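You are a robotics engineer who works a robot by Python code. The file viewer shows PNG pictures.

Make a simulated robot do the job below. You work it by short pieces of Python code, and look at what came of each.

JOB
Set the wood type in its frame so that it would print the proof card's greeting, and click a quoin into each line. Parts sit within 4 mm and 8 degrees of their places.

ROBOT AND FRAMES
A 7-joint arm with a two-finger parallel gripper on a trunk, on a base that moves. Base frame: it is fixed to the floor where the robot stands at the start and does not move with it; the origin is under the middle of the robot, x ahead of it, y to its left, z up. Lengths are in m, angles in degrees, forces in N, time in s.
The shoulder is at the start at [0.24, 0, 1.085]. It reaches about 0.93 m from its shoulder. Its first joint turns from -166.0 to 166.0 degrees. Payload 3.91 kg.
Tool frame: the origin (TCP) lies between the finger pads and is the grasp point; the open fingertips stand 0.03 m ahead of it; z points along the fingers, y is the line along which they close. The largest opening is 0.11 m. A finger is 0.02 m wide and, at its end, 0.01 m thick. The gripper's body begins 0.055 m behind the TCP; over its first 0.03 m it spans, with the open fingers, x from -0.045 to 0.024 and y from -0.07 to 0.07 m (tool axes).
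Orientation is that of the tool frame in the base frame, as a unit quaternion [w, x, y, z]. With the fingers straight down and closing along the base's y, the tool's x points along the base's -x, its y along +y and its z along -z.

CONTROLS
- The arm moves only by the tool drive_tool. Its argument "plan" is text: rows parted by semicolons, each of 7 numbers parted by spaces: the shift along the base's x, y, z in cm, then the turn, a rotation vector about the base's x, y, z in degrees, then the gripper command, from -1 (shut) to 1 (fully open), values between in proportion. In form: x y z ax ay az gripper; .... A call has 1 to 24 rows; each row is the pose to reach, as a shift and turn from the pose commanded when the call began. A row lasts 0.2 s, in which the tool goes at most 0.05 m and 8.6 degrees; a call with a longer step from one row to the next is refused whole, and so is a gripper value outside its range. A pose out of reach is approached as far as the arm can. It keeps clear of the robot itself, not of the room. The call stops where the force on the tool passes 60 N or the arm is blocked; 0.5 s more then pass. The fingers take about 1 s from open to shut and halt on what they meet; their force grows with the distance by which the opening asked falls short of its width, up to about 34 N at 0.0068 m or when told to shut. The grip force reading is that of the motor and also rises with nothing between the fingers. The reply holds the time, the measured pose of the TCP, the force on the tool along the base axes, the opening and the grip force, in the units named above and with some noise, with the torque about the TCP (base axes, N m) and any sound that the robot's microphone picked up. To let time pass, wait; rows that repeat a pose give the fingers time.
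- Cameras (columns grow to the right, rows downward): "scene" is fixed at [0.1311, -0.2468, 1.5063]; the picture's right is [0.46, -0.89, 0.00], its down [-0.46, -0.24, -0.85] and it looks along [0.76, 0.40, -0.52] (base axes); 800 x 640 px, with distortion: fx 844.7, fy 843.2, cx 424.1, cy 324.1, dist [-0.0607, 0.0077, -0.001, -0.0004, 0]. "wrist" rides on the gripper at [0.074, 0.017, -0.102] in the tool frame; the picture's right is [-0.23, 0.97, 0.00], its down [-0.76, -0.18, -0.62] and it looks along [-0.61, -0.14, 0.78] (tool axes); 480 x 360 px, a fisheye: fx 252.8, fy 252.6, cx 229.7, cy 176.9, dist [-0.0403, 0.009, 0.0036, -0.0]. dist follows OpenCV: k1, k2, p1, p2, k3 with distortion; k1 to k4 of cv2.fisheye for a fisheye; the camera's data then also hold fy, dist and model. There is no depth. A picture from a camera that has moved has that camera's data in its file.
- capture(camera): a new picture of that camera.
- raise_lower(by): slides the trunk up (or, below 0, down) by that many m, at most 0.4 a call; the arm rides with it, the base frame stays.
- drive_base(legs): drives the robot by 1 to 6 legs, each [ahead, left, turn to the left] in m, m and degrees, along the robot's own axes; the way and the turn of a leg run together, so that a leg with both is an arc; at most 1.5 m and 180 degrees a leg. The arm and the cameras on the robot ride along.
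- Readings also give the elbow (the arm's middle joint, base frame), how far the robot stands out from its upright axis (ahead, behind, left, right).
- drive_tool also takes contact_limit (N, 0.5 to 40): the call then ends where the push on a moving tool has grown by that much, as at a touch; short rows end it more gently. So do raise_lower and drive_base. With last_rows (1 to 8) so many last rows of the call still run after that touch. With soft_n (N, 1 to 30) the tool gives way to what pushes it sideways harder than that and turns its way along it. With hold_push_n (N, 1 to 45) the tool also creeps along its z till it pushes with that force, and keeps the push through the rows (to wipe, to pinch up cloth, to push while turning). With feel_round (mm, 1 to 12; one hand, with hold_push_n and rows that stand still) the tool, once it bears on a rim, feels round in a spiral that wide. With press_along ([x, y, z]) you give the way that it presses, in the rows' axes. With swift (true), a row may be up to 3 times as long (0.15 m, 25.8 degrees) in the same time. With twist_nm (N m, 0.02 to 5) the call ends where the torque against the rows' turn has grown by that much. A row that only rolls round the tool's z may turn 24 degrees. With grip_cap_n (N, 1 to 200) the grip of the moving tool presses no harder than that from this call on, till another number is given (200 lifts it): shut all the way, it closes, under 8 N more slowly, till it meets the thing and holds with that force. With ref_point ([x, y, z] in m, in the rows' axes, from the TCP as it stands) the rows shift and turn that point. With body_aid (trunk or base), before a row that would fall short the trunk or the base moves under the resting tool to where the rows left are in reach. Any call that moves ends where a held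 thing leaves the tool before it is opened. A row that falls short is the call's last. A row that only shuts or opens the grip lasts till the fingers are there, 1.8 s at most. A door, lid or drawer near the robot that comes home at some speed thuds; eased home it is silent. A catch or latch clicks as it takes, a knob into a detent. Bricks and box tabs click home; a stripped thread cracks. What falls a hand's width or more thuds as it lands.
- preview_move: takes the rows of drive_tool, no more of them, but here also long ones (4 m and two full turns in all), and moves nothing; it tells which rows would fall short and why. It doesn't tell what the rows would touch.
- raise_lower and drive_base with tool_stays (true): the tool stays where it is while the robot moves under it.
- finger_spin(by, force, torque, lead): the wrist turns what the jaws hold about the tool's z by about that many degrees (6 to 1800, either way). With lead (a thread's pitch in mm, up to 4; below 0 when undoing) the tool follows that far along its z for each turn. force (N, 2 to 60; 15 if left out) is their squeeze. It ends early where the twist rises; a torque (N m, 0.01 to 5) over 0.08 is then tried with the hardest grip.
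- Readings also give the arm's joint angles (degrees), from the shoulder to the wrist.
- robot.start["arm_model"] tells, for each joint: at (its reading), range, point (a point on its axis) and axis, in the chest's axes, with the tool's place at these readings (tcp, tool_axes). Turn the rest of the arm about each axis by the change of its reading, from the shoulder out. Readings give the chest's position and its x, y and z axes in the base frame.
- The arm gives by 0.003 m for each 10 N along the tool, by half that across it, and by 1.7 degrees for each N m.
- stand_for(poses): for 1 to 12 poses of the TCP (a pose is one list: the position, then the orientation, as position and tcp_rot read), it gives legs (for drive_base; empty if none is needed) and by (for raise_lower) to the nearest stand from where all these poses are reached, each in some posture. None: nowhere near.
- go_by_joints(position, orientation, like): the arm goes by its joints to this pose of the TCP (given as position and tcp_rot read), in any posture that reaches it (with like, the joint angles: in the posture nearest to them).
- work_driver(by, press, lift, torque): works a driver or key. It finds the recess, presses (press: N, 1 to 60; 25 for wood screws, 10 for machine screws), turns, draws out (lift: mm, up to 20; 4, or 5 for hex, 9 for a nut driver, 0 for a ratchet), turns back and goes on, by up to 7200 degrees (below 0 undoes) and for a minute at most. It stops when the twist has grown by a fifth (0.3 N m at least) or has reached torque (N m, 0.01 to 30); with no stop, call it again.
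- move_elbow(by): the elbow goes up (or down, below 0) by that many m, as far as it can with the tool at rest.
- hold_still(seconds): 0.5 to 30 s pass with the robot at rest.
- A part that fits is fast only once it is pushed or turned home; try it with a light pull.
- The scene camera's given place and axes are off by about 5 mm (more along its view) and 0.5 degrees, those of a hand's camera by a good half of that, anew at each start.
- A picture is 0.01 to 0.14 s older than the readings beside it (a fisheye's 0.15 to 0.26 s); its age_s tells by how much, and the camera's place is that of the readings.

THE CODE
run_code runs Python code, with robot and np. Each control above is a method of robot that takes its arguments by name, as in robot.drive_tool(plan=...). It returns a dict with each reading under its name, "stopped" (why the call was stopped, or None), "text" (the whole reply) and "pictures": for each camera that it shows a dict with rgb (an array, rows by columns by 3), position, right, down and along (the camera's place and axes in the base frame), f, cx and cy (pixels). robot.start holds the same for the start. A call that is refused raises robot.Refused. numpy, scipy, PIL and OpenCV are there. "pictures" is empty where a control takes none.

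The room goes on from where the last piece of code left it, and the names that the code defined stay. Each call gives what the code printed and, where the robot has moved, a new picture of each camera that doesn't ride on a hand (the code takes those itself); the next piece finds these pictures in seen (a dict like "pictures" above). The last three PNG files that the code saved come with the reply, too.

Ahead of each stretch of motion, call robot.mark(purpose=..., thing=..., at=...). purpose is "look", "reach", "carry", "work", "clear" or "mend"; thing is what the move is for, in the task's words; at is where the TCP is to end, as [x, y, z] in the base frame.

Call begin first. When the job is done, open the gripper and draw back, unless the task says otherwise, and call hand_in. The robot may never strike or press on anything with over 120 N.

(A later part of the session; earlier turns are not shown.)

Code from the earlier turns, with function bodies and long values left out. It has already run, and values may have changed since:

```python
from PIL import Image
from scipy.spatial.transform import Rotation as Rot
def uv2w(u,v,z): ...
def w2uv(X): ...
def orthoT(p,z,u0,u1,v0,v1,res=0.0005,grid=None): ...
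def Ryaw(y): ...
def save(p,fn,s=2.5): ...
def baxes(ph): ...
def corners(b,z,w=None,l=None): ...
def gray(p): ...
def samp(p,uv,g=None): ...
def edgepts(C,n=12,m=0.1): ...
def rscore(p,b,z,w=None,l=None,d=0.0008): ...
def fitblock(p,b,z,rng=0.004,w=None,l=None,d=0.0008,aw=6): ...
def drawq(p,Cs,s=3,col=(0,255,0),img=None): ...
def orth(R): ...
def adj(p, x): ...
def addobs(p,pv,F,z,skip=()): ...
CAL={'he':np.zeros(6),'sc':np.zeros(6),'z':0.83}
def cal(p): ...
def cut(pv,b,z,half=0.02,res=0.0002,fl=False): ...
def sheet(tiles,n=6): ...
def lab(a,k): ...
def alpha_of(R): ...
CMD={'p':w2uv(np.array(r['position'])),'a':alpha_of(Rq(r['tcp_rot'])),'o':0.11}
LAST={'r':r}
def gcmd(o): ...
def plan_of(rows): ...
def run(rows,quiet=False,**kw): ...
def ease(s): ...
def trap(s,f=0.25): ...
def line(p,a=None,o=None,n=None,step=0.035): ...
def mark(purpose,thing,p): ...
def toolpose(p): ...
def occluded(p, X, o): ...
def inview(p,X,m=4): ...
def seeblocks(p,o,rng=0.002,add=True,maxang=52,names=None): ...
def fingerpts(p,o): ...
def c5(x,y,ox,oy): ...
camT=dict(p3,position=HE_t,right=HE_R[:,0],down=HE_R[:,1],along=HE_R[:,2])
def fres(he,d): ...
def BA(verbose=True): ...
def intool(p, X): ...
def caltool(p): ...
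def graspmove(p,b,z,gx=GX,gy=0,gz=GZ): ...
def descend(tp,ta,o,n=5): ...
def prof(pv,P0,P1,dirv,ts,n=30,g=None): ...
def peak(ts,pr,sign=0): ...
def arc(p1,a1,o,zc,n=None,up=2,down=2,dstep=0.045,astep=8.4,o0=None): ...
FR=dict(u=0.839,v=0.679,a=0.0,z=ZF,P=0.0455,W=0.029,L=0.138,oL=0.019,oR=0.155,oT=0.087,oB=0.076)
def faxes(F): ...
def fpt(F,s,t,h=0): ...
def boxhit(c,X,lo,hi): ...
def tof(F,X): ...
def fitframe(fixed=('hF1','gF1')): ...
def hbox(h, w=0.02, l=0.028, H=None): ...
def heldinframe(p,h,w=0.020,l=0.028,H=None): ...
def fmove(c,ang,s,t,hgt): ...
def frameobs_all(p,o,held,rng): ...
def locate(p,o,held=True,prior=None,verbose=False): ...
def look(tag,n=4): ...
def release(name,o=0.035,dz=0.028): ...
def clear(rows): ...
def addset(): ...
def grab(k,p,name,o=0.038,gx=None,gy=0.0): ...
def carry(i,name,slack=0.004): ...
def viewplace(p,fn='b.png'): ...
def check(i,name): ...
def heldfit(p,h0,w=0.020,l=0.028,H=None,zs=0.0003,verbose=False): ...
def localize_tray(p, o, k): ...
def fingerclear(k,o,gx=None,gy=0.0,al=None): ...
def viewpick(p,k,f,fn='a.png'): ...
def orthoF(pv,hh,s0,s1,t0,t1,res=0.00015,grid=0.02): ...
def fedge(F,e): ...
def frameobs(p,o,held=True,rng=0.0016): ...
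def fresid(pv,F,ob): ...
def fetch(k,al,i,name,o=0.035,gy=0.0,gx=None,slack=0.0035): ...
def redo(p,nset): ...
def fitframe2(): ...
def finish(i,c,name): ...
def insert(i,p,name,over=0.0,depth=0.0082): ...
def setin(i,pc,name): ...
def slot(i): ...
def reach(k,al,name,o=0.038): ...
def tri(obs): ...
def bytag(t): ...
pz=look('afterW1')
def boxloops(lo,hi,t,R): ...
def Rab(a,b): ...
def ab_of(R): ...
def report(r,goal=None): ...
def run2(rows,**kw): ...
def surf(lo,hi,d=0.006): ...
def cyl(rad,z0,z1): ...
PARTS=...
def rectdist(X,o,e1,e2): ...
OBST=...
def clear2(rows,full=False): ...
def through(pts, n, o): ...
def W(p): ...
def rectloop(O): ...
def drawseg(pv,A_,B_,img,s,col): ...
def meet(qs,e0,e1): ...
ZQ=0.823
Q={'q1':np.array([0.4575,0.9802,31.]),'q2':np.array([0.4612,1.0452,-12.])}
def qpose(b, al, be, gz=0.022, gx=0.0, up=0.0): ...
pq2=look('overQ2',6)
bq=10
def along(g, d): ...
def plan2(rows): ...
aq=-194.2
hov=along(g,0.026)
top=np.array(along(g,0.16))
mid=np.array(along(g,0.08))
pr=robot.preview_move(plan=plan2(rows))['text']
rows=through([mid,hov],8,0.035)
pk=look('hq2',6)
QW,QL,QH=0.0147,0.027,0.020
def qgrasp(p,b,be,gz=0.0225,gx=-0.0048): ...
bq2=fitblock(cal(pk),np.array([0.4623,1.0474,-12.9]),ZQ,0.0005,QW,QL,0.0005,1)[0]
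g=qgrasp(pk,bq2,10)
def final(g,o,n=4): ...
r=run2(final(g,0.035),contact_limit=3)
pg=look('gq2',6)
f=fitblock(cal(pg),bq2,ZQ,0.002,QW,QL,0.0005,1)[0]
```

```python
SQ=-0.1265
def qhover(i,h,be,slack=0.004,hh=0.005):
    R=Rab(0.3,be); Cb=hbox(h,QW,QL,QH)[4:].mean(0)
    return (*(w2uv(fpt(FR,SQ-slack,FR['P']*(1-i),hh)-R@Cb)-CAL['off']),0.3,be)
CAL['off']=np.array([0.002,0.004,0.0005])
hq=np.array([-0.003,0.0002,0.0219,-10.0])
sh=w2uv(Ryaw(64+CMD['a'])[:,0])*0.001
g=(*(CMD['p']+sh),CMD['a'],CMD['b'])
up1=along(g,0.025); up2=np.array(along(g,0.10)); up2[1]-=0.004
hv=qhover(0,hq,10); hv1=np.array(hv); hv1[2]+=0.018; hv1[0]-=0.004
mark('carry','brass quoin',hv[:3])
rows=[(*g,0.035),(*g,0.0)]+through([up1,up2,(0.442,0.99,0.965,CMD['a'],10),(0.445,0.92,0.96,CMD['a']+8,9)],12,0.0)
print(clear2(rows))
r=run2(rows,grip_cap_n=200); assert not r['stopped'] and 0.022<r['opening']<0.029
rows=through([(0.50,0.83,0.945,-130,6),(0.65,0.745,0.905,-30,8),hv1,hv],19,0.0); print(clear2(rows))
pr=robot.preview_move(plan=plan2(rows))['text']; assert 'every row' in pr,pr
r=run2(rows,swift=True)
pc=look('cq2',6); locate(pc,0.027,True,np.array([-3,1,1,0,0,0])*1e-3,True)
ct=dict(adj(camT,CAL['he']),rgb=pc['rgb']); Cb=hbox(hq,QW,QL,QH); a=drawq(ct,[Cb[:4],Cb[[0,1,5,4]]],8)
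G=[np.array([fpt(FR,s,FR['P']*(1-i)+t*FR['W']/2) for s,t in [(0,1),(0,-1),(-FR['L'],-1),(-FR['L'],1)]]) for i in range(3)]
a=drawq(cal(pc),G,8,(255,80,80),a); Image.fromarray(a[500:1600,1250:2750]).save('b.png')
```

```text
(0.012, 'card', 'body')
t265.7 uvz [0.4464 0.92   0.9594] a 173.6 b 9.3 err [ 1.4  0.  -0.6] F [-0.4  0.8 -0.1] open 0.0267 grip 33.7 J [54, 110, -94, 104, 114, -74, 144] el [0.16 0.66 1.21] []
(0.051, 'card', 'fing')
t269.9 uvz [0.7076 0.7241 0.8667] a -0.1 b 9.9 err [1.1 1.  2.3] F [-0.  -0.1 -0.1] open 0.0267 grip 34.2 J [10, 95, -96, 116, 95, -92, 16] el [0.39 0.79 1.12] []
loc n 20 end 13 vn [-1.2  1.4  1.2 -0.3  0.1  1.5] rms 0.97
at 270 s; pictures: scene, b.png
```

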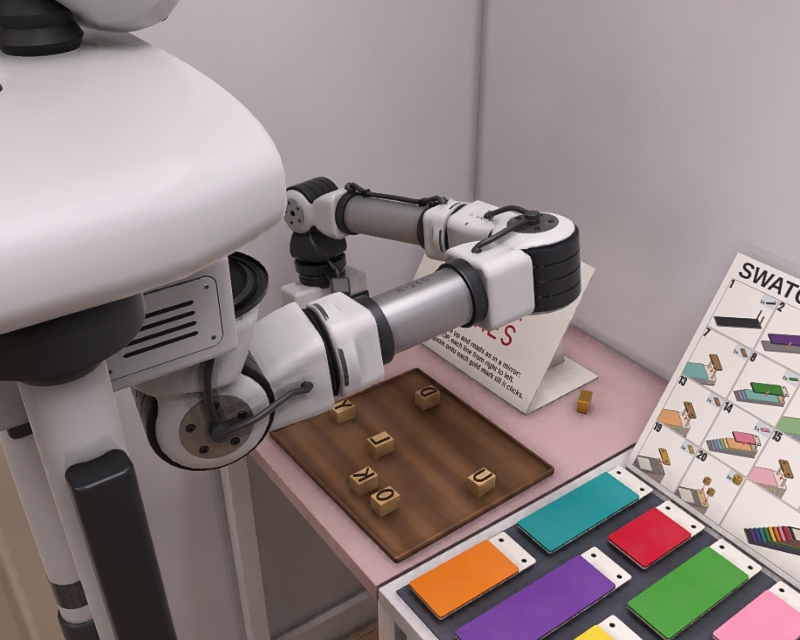

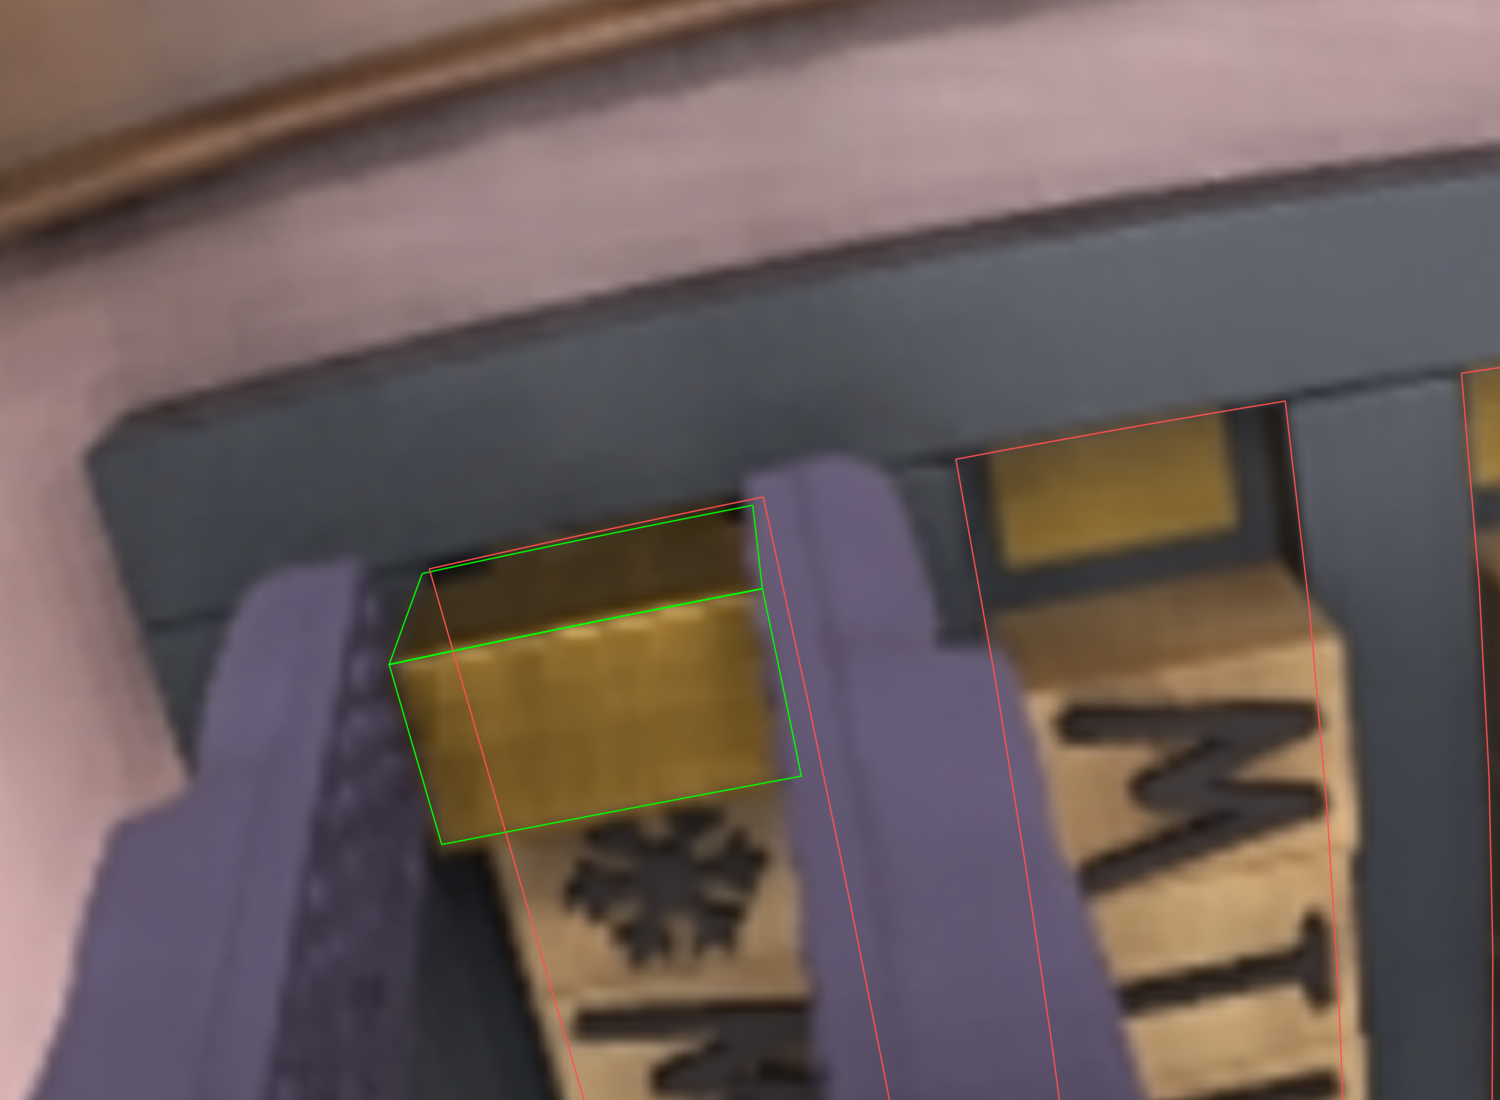

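```python
QW,QL=0.0155,0.0276
hq=np.array([-0.0034,0.0002,0.0219,-10.0])
c,ang,tl=heldinframe(pc,hq,QW,QL,QH); print((c*1e3).round(2),ang,tl,'goal',SQ,FR['P'])
CAL['off']=w2uv(caltool(pc)[0])-CMD['p']; print(CAL['off'])
def ends(p,lines):
    pv=cal(p); eu,ev=faxes(FR); ts=np.arange(-0.002,0.002,0.00005); gw=pv['rgb'][...,0].astype(float)-pv['rgb'][...,2]; out={}
    for i in lines:
        t=FR['P']*(1-i)
        e=lambda s,hh,sg,g=gw:round((s+peak(ts,prof(pv,fpt(FR,s,t-0.003,hh),fpt(FR,s,t+0.007,hh),eu,ts,g=g),sg)[0])*1e3,2)
        out[i]=dict(type_bottom=e(-0.1178,-FR['D'],1),gold=e(-FR['G'],-FR['D'],-1),rim=e(-FR['L'],0,1))
    return out
print(ends(pc,[1,2])); print(ends(pz,[0,1,2]))
Image.fromarray(np.hstack([orthoF(cal(pc),0.0,-0.16,-0.09,-0.07,0.07,0.00015,0.005),orthoF(cal(pz),-FR['D'],-0.16,-0.09,-0.07,0.07,0.00015,0.005)])).save('a.png')
```

```text
[-129.34   44.82    6.83] -0.6396669155439472 [-9.74236798  0.16799347] goal -0.1265 0.04474721223402419
[0.00260948 0.00390257 0.00240588]
{1: {'type_bottom': -117.84, 'gold': -121.79, 'rim': np.float64(-135.7)}, 2: {'type_bottom': -117.43, 'gold': -121.64, 'rim': np.float64(-135.55)}}
{0: {'type_bottom': -118.29, 'gold': -122.01, 'rim': np.float64(-135.94)}, 1: {'type_bottom': -117.9, 'gold': -121.95, 'rim': np.float64(-135.8)}, 2: {'type_bottom': -117.52, 'gold': -121.66, 'rim': np.float64(-135.54)}}
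at 270 s; pictures: a.png
```

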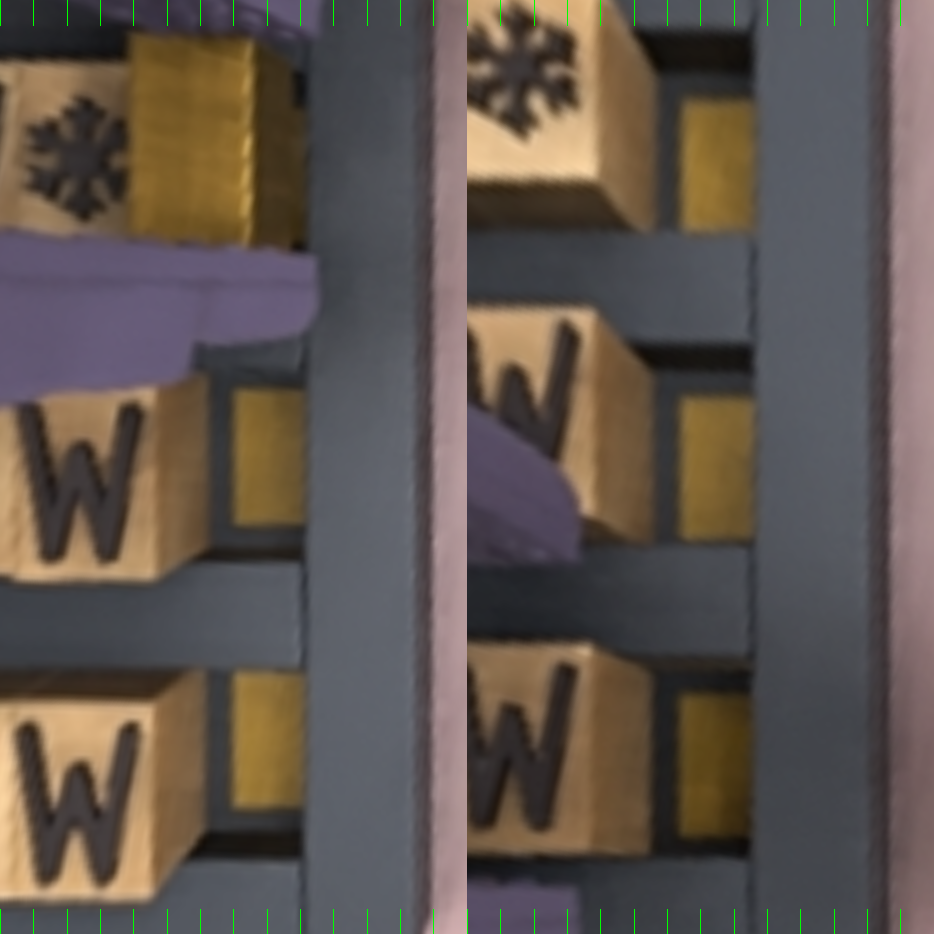

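```python
SQ=-0.1271
def qrows(c,ang,i,hs,s=None):
    rows=[]
    for hh in hs:
        tp,ta=fmove(c,ang,SQ if s is None else s,FR['P']*(1-i),hh); rows.append((*tp,ta,CMD['b'],0.0))
    return rows
rows=qrows(c,ang,0,[0.004,0.0018,0.0005,-0.0015,-0.0035,-0.0055,-0.007,-0.0085])
mark('carry','brass quoin',rows[-1][:3])
r=run2(rows,contact_limit=6)
def qstate(i,tag):
    p=look(tag,6); F=w2uv(np.array(LAST['r']['ft_force'])); locate(p,0.027,True,np.array([-1.5,1,1,0,0,1])*1e-3,True)
    c,ang,tl=heldinframe(p,hq,QW,QL,QH); print('quoin',((c-[SQ,FR['P']*(1-i),0])*1e3).round(2),round(ang,2),'F',F.round(1))
    ct=dict(adj(camT,CAL['he']),rgb=p['rgb']); Cb=hbox(hq,QW,QL,QH); a=drawq(ct,[Cb[:4]],8)
    Image.fromarray(a[500:1600,1250:2750]).save('b.png'); return p,c,ang
ps,c,ang=qstate(0,'sq2')
```

```text
t272.3 uvz [0.707  0.7243 0.8515] a 0.3 b 10.0 err [-1.8  1.3  2.4] F [0.3 0.9 0.6] open 0.0267 grip 33.9 J [10, 95, -98, 116, 94, -90, 16] el [0.39 0.79 1.11] []
loc n 20 end 13 vn [-1.8  2.9  0.3 -0.4  1.3  2.7] rms 0.46
quoin [-0.37 -0.38 -8.57] -0.02 F [-0.1 -0.2  1.2]
at 273 s; pictures: scene, b.png
```

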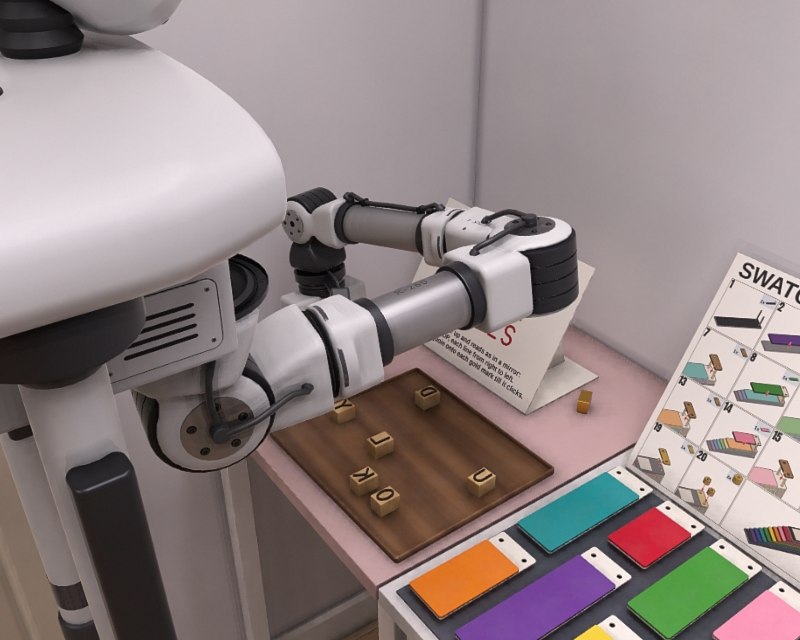

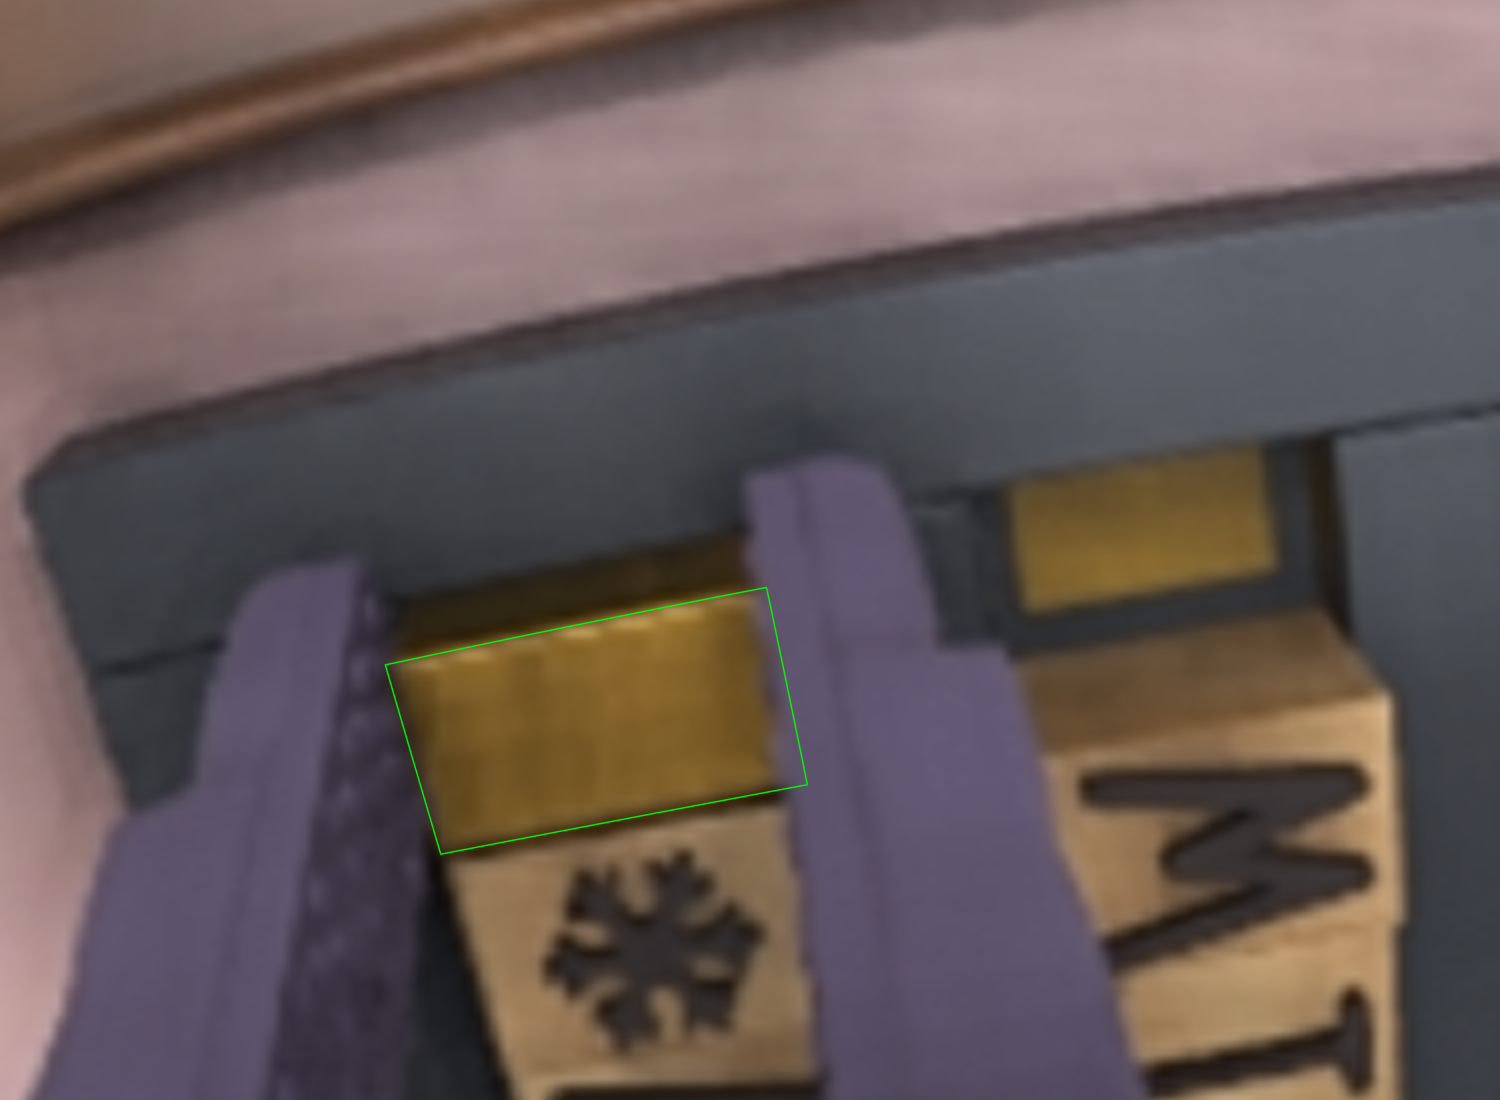

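```python
P0=CMD['p'].copy()
rows=[(*(P0+[0,0,-d]),CMD['a'],CMD['b'],0.0) for d in (0.0015,0.003,0.0045,0.006)]
mark('work','brass quoin',rows[-1][:3])
r=run2(rows,contact_limit=25); print(r['text'])
```

```text
t273.8 uvz [0.7093 0.725  0.8491] a 0.4 b 10.0 err [0.5 2.  6. ] F [-0.1  1.5 13.3] open 0.0267 grip 34.1 J [9, 95, -98, 116, 93, -90, 16] el [0.39 0.79 1.11] ['heard: snap']
clock: 273.8
position: [0.9626, 0.3197, 0.8491]
tcp_rot: [-0.072, -0.531, 0.843, -0.049]
ft_force: [1.3, -0.7, 13.3]
moment: [-0.15, 0.09, 0.03]
opening: 0.0267
grip_force: 34.1
joint angles: [9.2, 94.8, -98.0, 115.5, 93.3, -90.5, 15.5]
elbow: [0.8809, 0.0087, 1.1074]
joints allow a turn about the tool's z of: [160.0, -180.0]
trunk travel left (down, up): [-0.598, 0.084]
robot x, y, heading: [0.3517, 0.2943, -25.9]
stands out: [0.66, 0.34, 0.378, 0.34]
chest position: [0.4768, 0.2299, 1.0836]
chest axes: [[0.9002, -0.4355, 0.0007], [0.4355, 0.9002, 0.0005], [-0.0009, -0.0001, 1.0]]
heard: snap
at 274 s; pictures: scene
```

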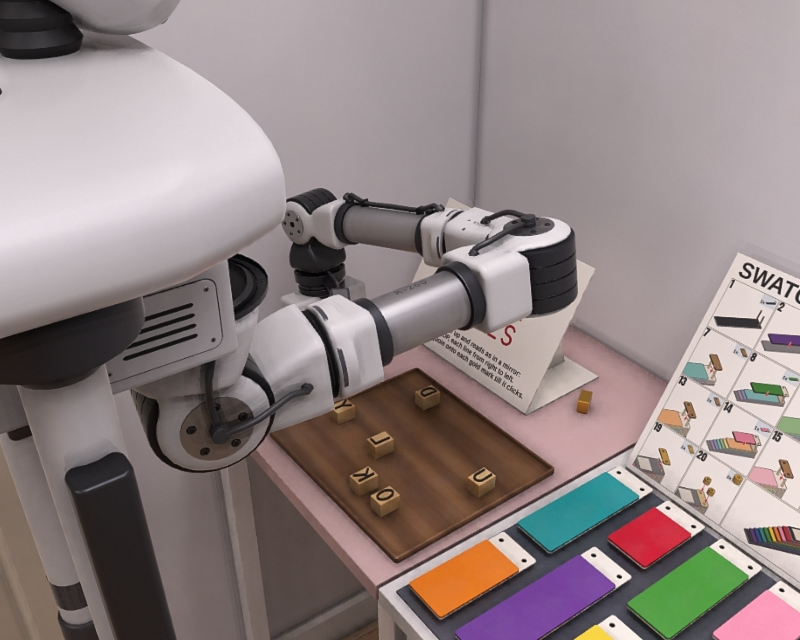

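```python
rows=[(*(P0+[0,0,d]),CMD['a'],CMD['b'],0.0) for d in (-0.003,0.0,0.0013)]
mark('work','brass quoin',rows[-1][:3])
r=run2(rows)
ps,c,ang=qstate(0,'pq2')
```

```text
t274.5 uvz [0.7093 0.7252 0.8491] a 0.4 b 10.0 err [ 0.5  2.1 -1.3] F [ 1.3 -0.3 -2.4] open 0.0267 grip 33.7 J [9, 95, -98, 116, 93, -91, 16] el [0.39 0.79 1.11] []
loc n 7 end 0 vn [-1.3  1.4  0.   0.2  1.8  2.1] rms 0.45
quoin [-1.24  0.05 -9.48] -0.01 F [ 1.7  0.3 -6. ]
at 275 s; pictures: scene, b.png
```

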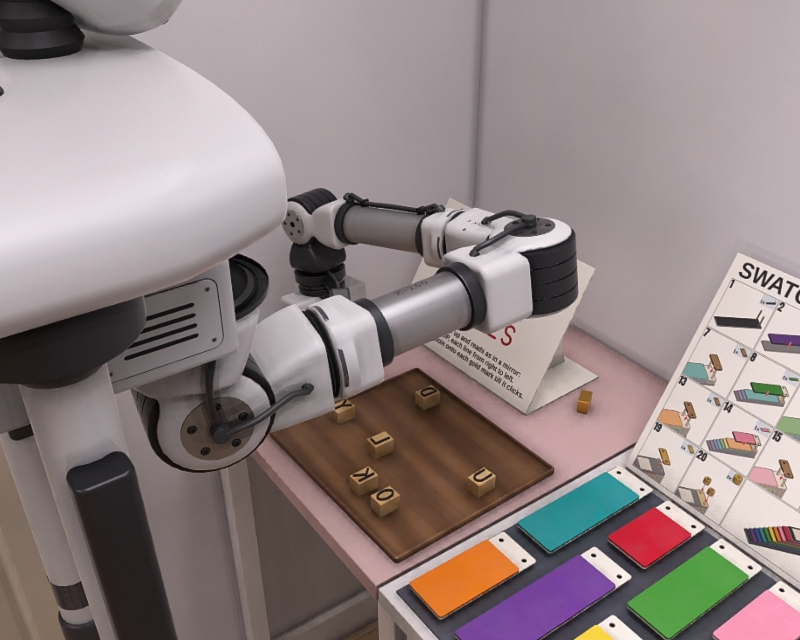

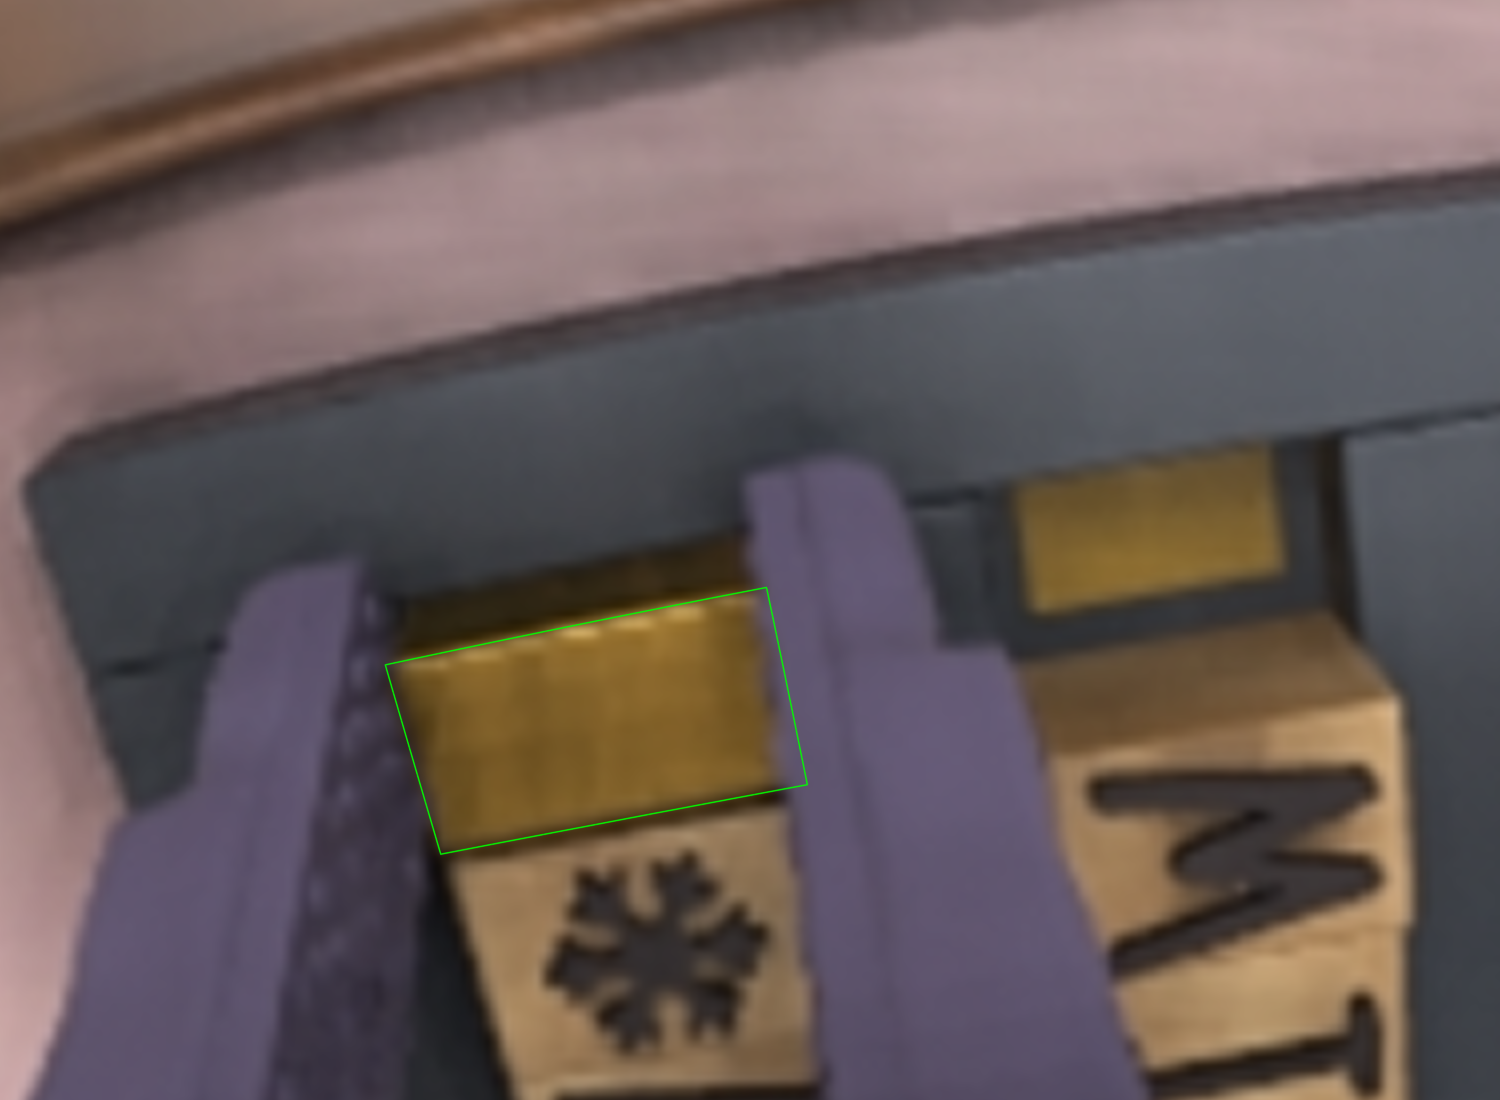

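```python
def release2(name,o=0.035,dz=0.03,dz0=-0.0016):
    p0=CMD['p']+[0,0,dz0]; a,b=CMD['a'],CMD['b']; end=p0+[-0.004,0,dz]
    mark('clear',name,end)
    return run2([(*p0,a,b,0.0),(*p0,a,b,o),(*(p0+[0,0,dz*0.25]),a,b,o),(*(p0+[-0.001,0,dz*0.7]),a,b,o),(*end,a,b,o)])
r=release2('brass quoin')
OBST['back']=(np.array([0.0,1.126,0.7]),np.array([1,0,0]),np.array([0,0,1.]))
Q['q1']=np.array([0.4585,0.9805,33.2])
def clearR(t,R,full=False,parts=None):
    best={}
    for pn,P in (parts or PARTS).items():
        X=w2uv(P@R.T+t)
        for on,O in OBST.items():
            d=rectdist(X,*O).min()
            if on=='back': d=(O[0][1]-X[:,1]).min()
            if d<best.get(on,(9,))[0]: best[on]=(round(float(d),3),pn)
        if pn!='fing':
            d=X[:,2].min()-0.803
            if d<best.get('table',(9,))[0]: best['table']=(round(float(d),3),pn)
    return best if full else min((v_[0],k,v_[1]) for k,v_ in best.items())
res=[]
for al0 in (33.2,-146.8):
  for da in (0,):
    for be in range(-30,31,3):
        for ga in (-12,-8,-4,0,4,8,12):
            R=Rab(al0+da,be)@Rot.from_euler('x',ga,degrees=True).as_matrix()
            tip=uv2w(*Q['q1'][:2],ZQ-0.0075)+Ryaw(64+al0)[:,0]*0.004
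            res.append((clearR(tip-R[:,2]*0.03,R),al0+da,be,ga))
res.sort(key=lambda x:-x[0][0]); print(res[:8]); print([x for x in res if x[3]==0][:5])
for al in (-56.8,123.2):
    for be in (-40,-30,-20,-10,0,10,20,30,40):
        g=qpose(Q['q1'],al,be,0.020); print(al,be,clear2([(*g,0.03)]))
```

```text
t276.9 uvz [0.7047 0.7256 0.8795] a 0.4 b 10.0 err [-0.1  2.6  0.7] F [-0.7  0.7  0.2] open 0.0347 grip 0.1 J [10, 97, -95, 116, 96, -92, 15] el [0.39 0.79 1.13] []
[((0.026, 'card', 'body'), -146.8, 12, -12), ((0.026, 'card', 'cam'), -146.8, 15, -12), ((0.025, 'card', 'cam'), -146.8, 18, -12), ((0.021, 'swatch', 'cam'), 33.2, -15, -8), ((0.021, 'card', 'cam'), -146.8, 12, -8), ((0.02, 'swatch', 'wrist'), 33.2, -18, -8), ((0.019, 'card', 'body'), -146.8, 9, -12), ((0.019, 'card', 'body'), -146.8, 9, -8)]
[((0.008, 'swatch', 'cam'), 33.2, -18, 0), ((0.008, 'card', 'cam'), -146.8, 6, 0), ((0.008, 'card', 'cam'), -146.8, 9, 0), ((0.006, 'card', 'cam'), -146.8, 12, 0), ((0.004, 'swatch', 'cam'), 33.2, -15, 0)]
-56.8 -40 (0.022, 'card', 'fing')
-56.8 -30 (0.009, 'card', 'body')
-56.8 -20 (0.001, 'card', 'body')
-56.8 -10 (0.001, 'card', 'body')
-56.8 0 (0.001, 'card', 'mount')
-56.8 10 (0.0, 'card', 'body')
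-56.8 20 (0.0, 'strut2', 'body')
-56.8 30 (0.0, 'strut2', 'body')
-56.8 40 (0.0, 'back', 'wrist')
123.2 -40 (0.0, 'back', 'wrist')
123.2 -30 (0.0, 'back', 'wrist')
123.2 -20 (0.001, 'card', 'mount')
123.2 -10 (0.001, 'card', 'mount')
123.2 0 (0.001, 'card', 'mount')
123.2 10 (0.001, 'card', 'body')
123.2 20 (0.008, 'card', 'body')
123.2 30 (0.019, 'card', 'fing')
123.2 40 (0.022, 'card', 'fing')
at 277 s; pictures: scene
```

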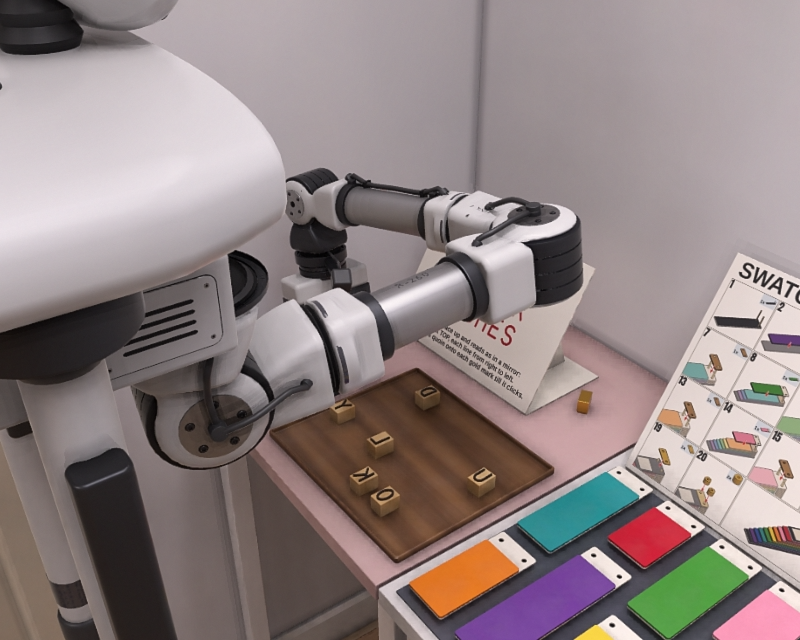

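```python
def fingers(o): return np.vstack([surf((-0.01,o/2,-0.055),(0.01,o/2+0.02,0.005)),surf((-0.01,-o/2-0.02,-0.055),(0.01,-o/2,0.005))])
PARTS['fing']=fingers(0.06)
a1=-146.8; upq,_=baxes(33.2); SH=0.013
def shifted(g,d): return (*(np.array(g[:3])-w2uv(upq)*d),g[3],g[4])
for be in (4,6,8,10,12,14):
    print(be,clear2([(*shifted(qpose(Q['q1'],a1,be,0.0225,-0.0048),SH),0.06)],True))
g=shifted(qpose(Q['q1'],a1,10,0.0225,-0.0048),SH); hov=along(g,0.024)
pre=np.array(shifted(along(g,0.04),0.05)); pre[0]+=0.005
rows=through([(0.62,0.76,0.90,-40,10),(0.48,0.83,0.905,-125,10),pre,hov],20,0.06)
print(clear2(rows,True)); print(np.round(np.array(rows)[:,:5],3)); print(robot.preview_move(plan=plan2(rows))['text'])
```

```text
4 {'card': (0.009, 'body'), 'swatch': (0.054, 'body'), 'strut': (0.063, 'fing'), 'back': (0.08, 'body'), 'left': (0.336, 'cam'), 'strut2': (0.029, 'cam'), 'strut3': (0.02, 'cam')}
6 {'card': (0.013, 'body'), 'swatch': (0.05, 'body'), 'strut': (0.064, 'fing'), 'back': (0.078, 'body'), 'left': (0.341, 'cam'), 'strut2': (0.033, 'cam'), 'strut3': (0.021, 'cam')}
8 {'card': (0.017, 'body'), 'swatch': (0.047, 'body'), 'strut': (0.065, 'fing'), 'back': (0.076, 'body'), 'left': (0.345, 'cam'), 'strut2': (0.038, 'cam'), 'strut3': (0.022, 'cam')}
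10 {'card': (0.017, 'cam'), 'swatch': (0.044, 'body'), 'strut': (0.066, 'fing'), 'back': (0.074, 'body'), 'left': (0.35, 'cam'), 'strut2': (0.042, 'cam'), 'strut3': (0.024, 'cam')}
12 {'card': (0.016, 'cam'), 'swatch': (0.041, 'body'), 'strut': (0.066, 'fing'), 'back': (0.072, 'body'), 'left': (0.354, 'cam'), 'strut2': (0.046, 'cam'), 'strut3': (0.027, 'cam')}
14 {'card': (0.014, 'cam'), 'swatch': (0.037, 'wrist'), 'strut': (0.067, 'fing'), 'back': (0.07, 'body'), 'left': (0.359, 'cam'), 'strut2': (0.051, 'cam'), 'strut3': (0.031, 'cam')}
{'card': (0.019, 'body'), 'swatch': (0.046, 'body'), 'strut': (0.07, 'fing'), 'back': (0.071, 'body'), 'left': (0.092, 'wrist'), 'strut2': (0.061, 'body'), 'strut3': (0.028, 'cam')}
[[   0.702    0.724    0.88    -0.395   10.   ]
 [   0.693    0.728    0.882   -4.399   10.   ]
 [   0.679    0.734    0.887  -11.073   10.   ]
 [   0.659    0.743    0.893  -20.416   10.   ]
 [   0.637    0.752    0.898  -31.094   10.   ]
 [   0.617    0.762    0.9    -41.779   10.   ]
 [   0.598    0.77     0.901  -52.77    10.   ]
 [   0.58     0.777    0.902  -64.07    10.   ]
 [   0.562    0.783    0.903  -75.473   10.   ]
 [   0.546    0.79     0.904  -86.768   10.   ]
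 [   0.529    0.798    0.904  -97.749   10.   ]
 [   0.512    0.807    0.905 -108.206   10.   ]
 [   0.494    0.819    0.905 -117.932   10.   ]
 [   0.476    0.834    0.905 -126.809   10.   ]
 [   0.451    0.864    0.9   -136.49    10.   ]
 [   0.429    0.904    0.892 -144.484   10.   ]
 [   0.423    0.936    0.883 -146.8     10.   ]
 [   0.433    0.956    0.876 -146.8     10.   ]
 [   0.444    0.968    0.87  -146.8     10.   ]
 [   0.448    0.972    0.869 -146.8     10.   ]]
every row is in reach
at 277 s; pictures: scene
```

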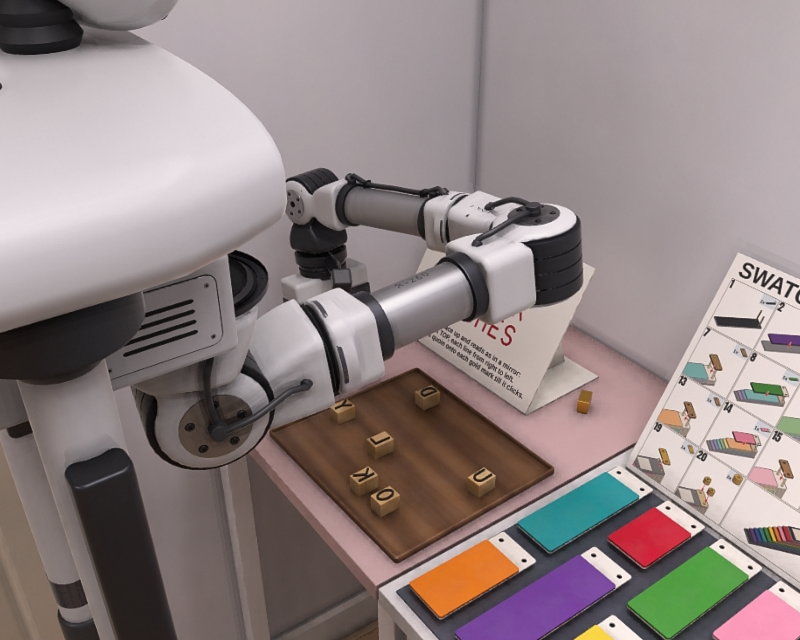

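```python
mark('reach','brass quoin',hov[:3])
r=run2(rows,swift=True); assert not r['stopped']
pk=look('hq1',6); save(pk,'a.png',3)
bq1=fitblock(cal(pk),Q['q1'],ZQ,0.003,0.0147,0.027,0.0005,2)[0]; print(bq1)
a=drawq(cal(pk),[corners(bq1,ZQ,0.0147,0.027)],7); Image.fromarray(a[500:1400,1000:2300]).save('b.png')
```

```text
t281.3 uvz [0.4467 0.9732 0.8698] a -147.1 b 10.1 err [-0.8  1.   1.1] F [-0.4 -0.3  0.9] open 0.0597 grip 0.1 J [43, 98, -99, 88, 108, -80, 99] el [0.2  0.71 1.12] []
[ 0.45928408  0.97999905 33.35351333]
at 282 s; pictures: scene, a.png, b.png
```

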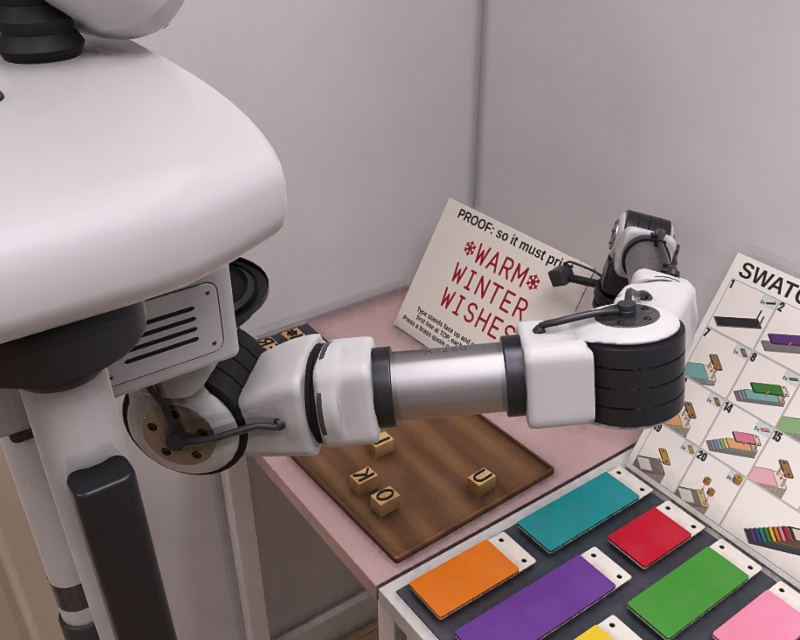

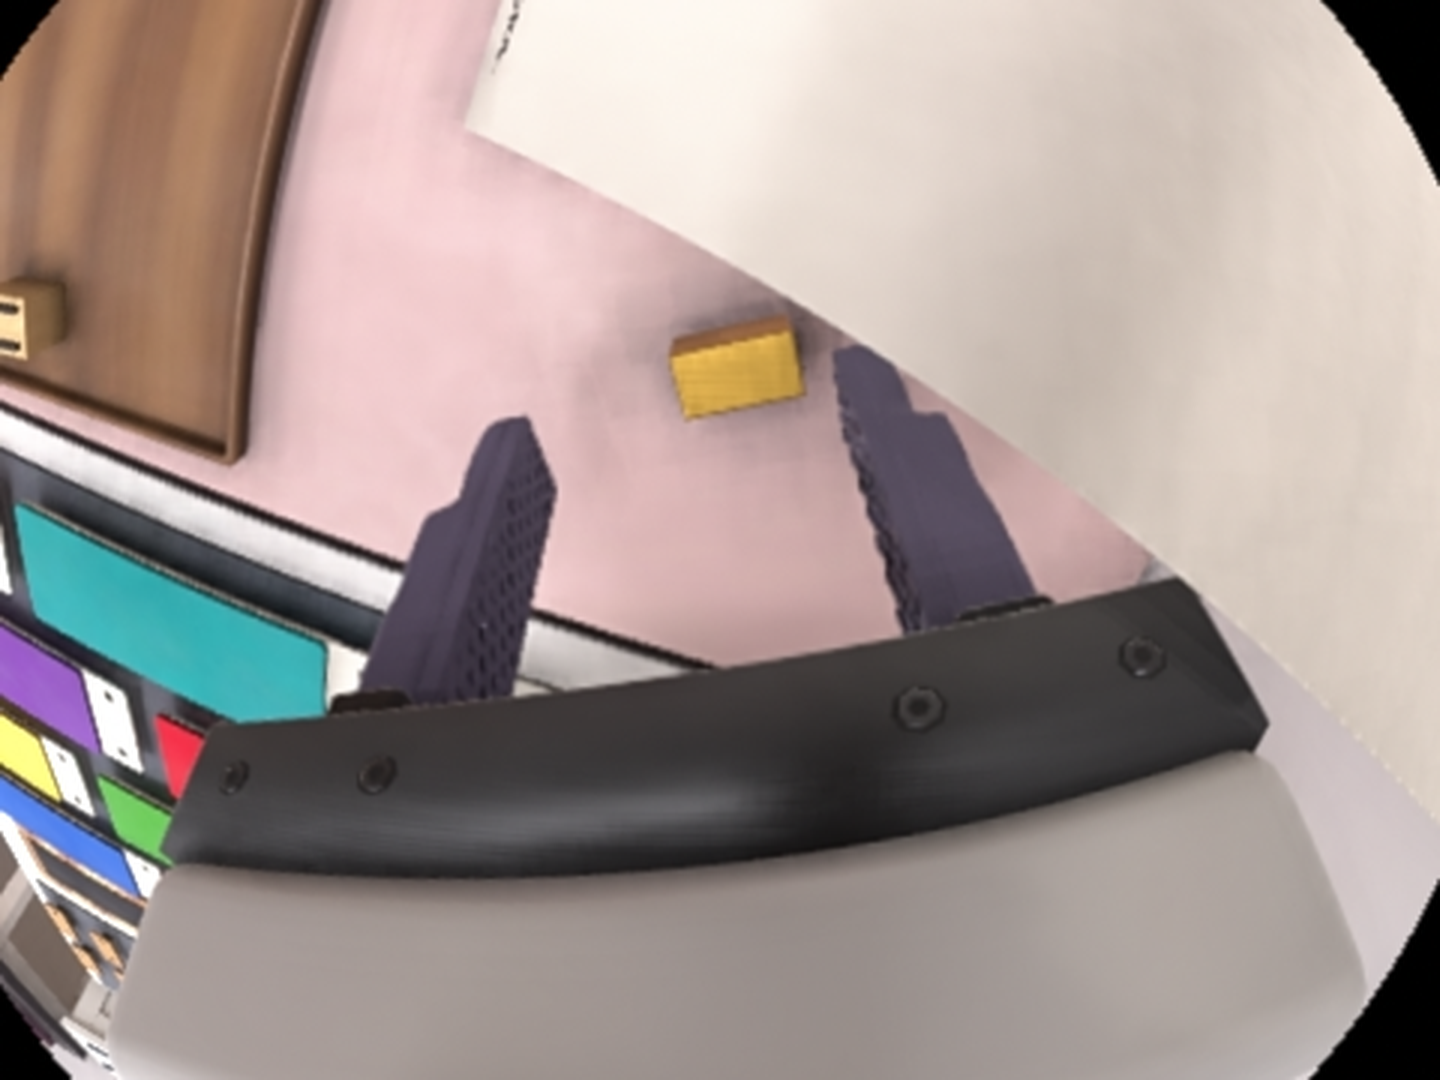

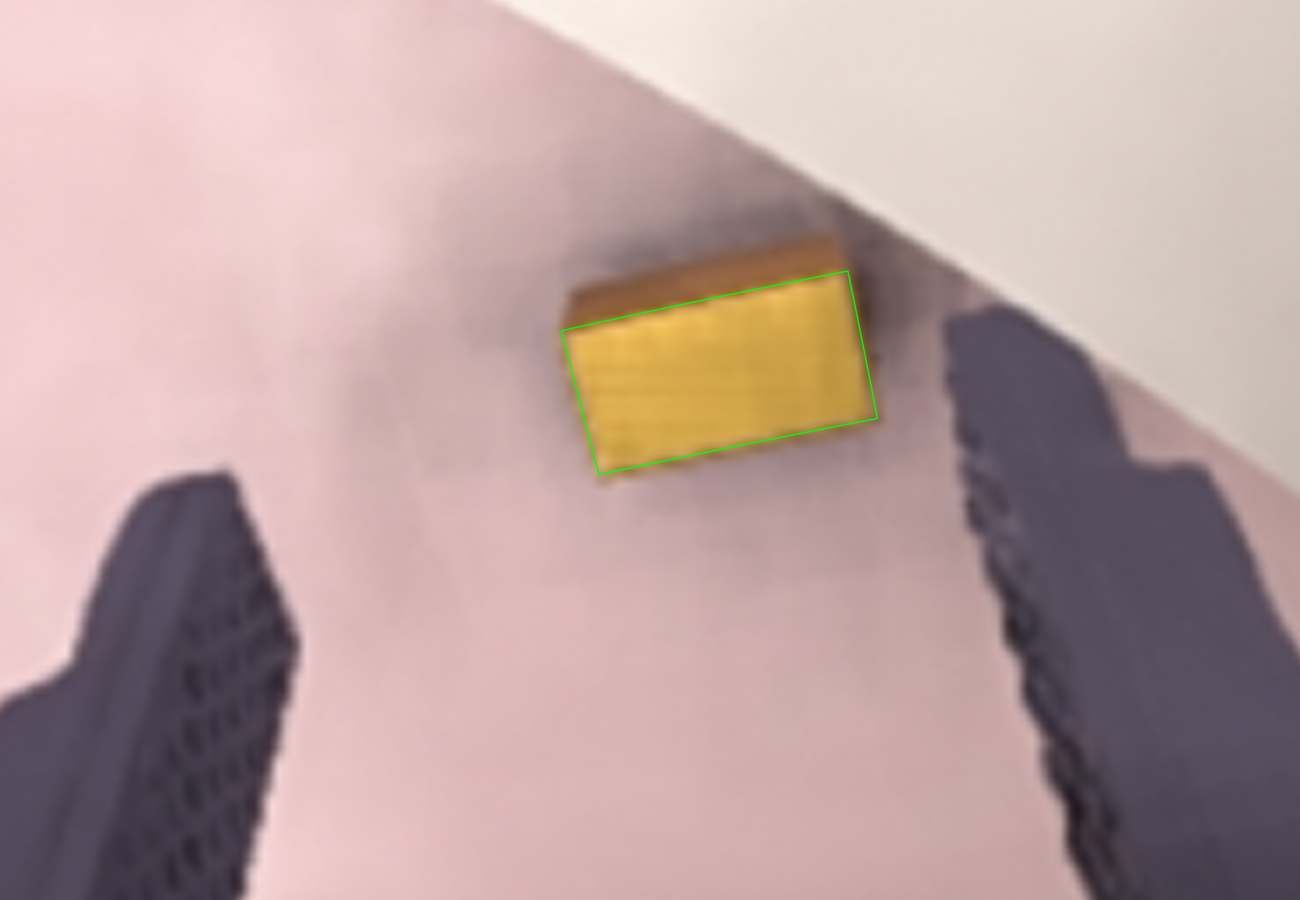

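```python
g=shifted(qgrasp(pk,bq1,10),0.012); print(np.round(g,4),clear2([(*g,0.06)]))
mark('reach','brass quoin',g[:3])
r=run2(final(g,0.06),contact_limit=3); assert not r['stopped']
r=run2([(*g,0.048),(*g,0.036),(*g,0.0)])
pg=look('gq1',6)
ct=dict(adj(camT,CAL['he']),rgb=pg['rgb']); Cb=hbox(hq,QW,QL,QH); a=drawq(ct,[Cb[:4],Cb[[0,1,5,4]]],8); Image.fromarray(a[700:1500,1300:2400]).save('b.png')
```

```text
[   0.4528    0.9672    0.8431 -146.3132   10.0585] (0.019, 'card', 'cam')
t283.2 uvz [0.4524 0.9678 0.8434] a -146.5 b 10.0 err [-0.4  0.6  0.3] F [-0.9  0.7  0.7] open 0.0597 grip 0.0 J [43, 96, -101, 89, 106, -78, 100] el [0.2  0.71 1.11] []
t284.8 uvz [0.4525 0.9678 0.8436] a -146.5 b 10.0 err [-0.3  0.6  0.5] F [ 0.3 -0.4 -0.2] open 0.0268 grip 34.1 J [43, 96, -101, 89, 106, -78, 100] el [0.2  0.71 1.11] ['mean force: [0.1, -0.03, 0.02]']
at 285 s; pictures: scene, b.png
```

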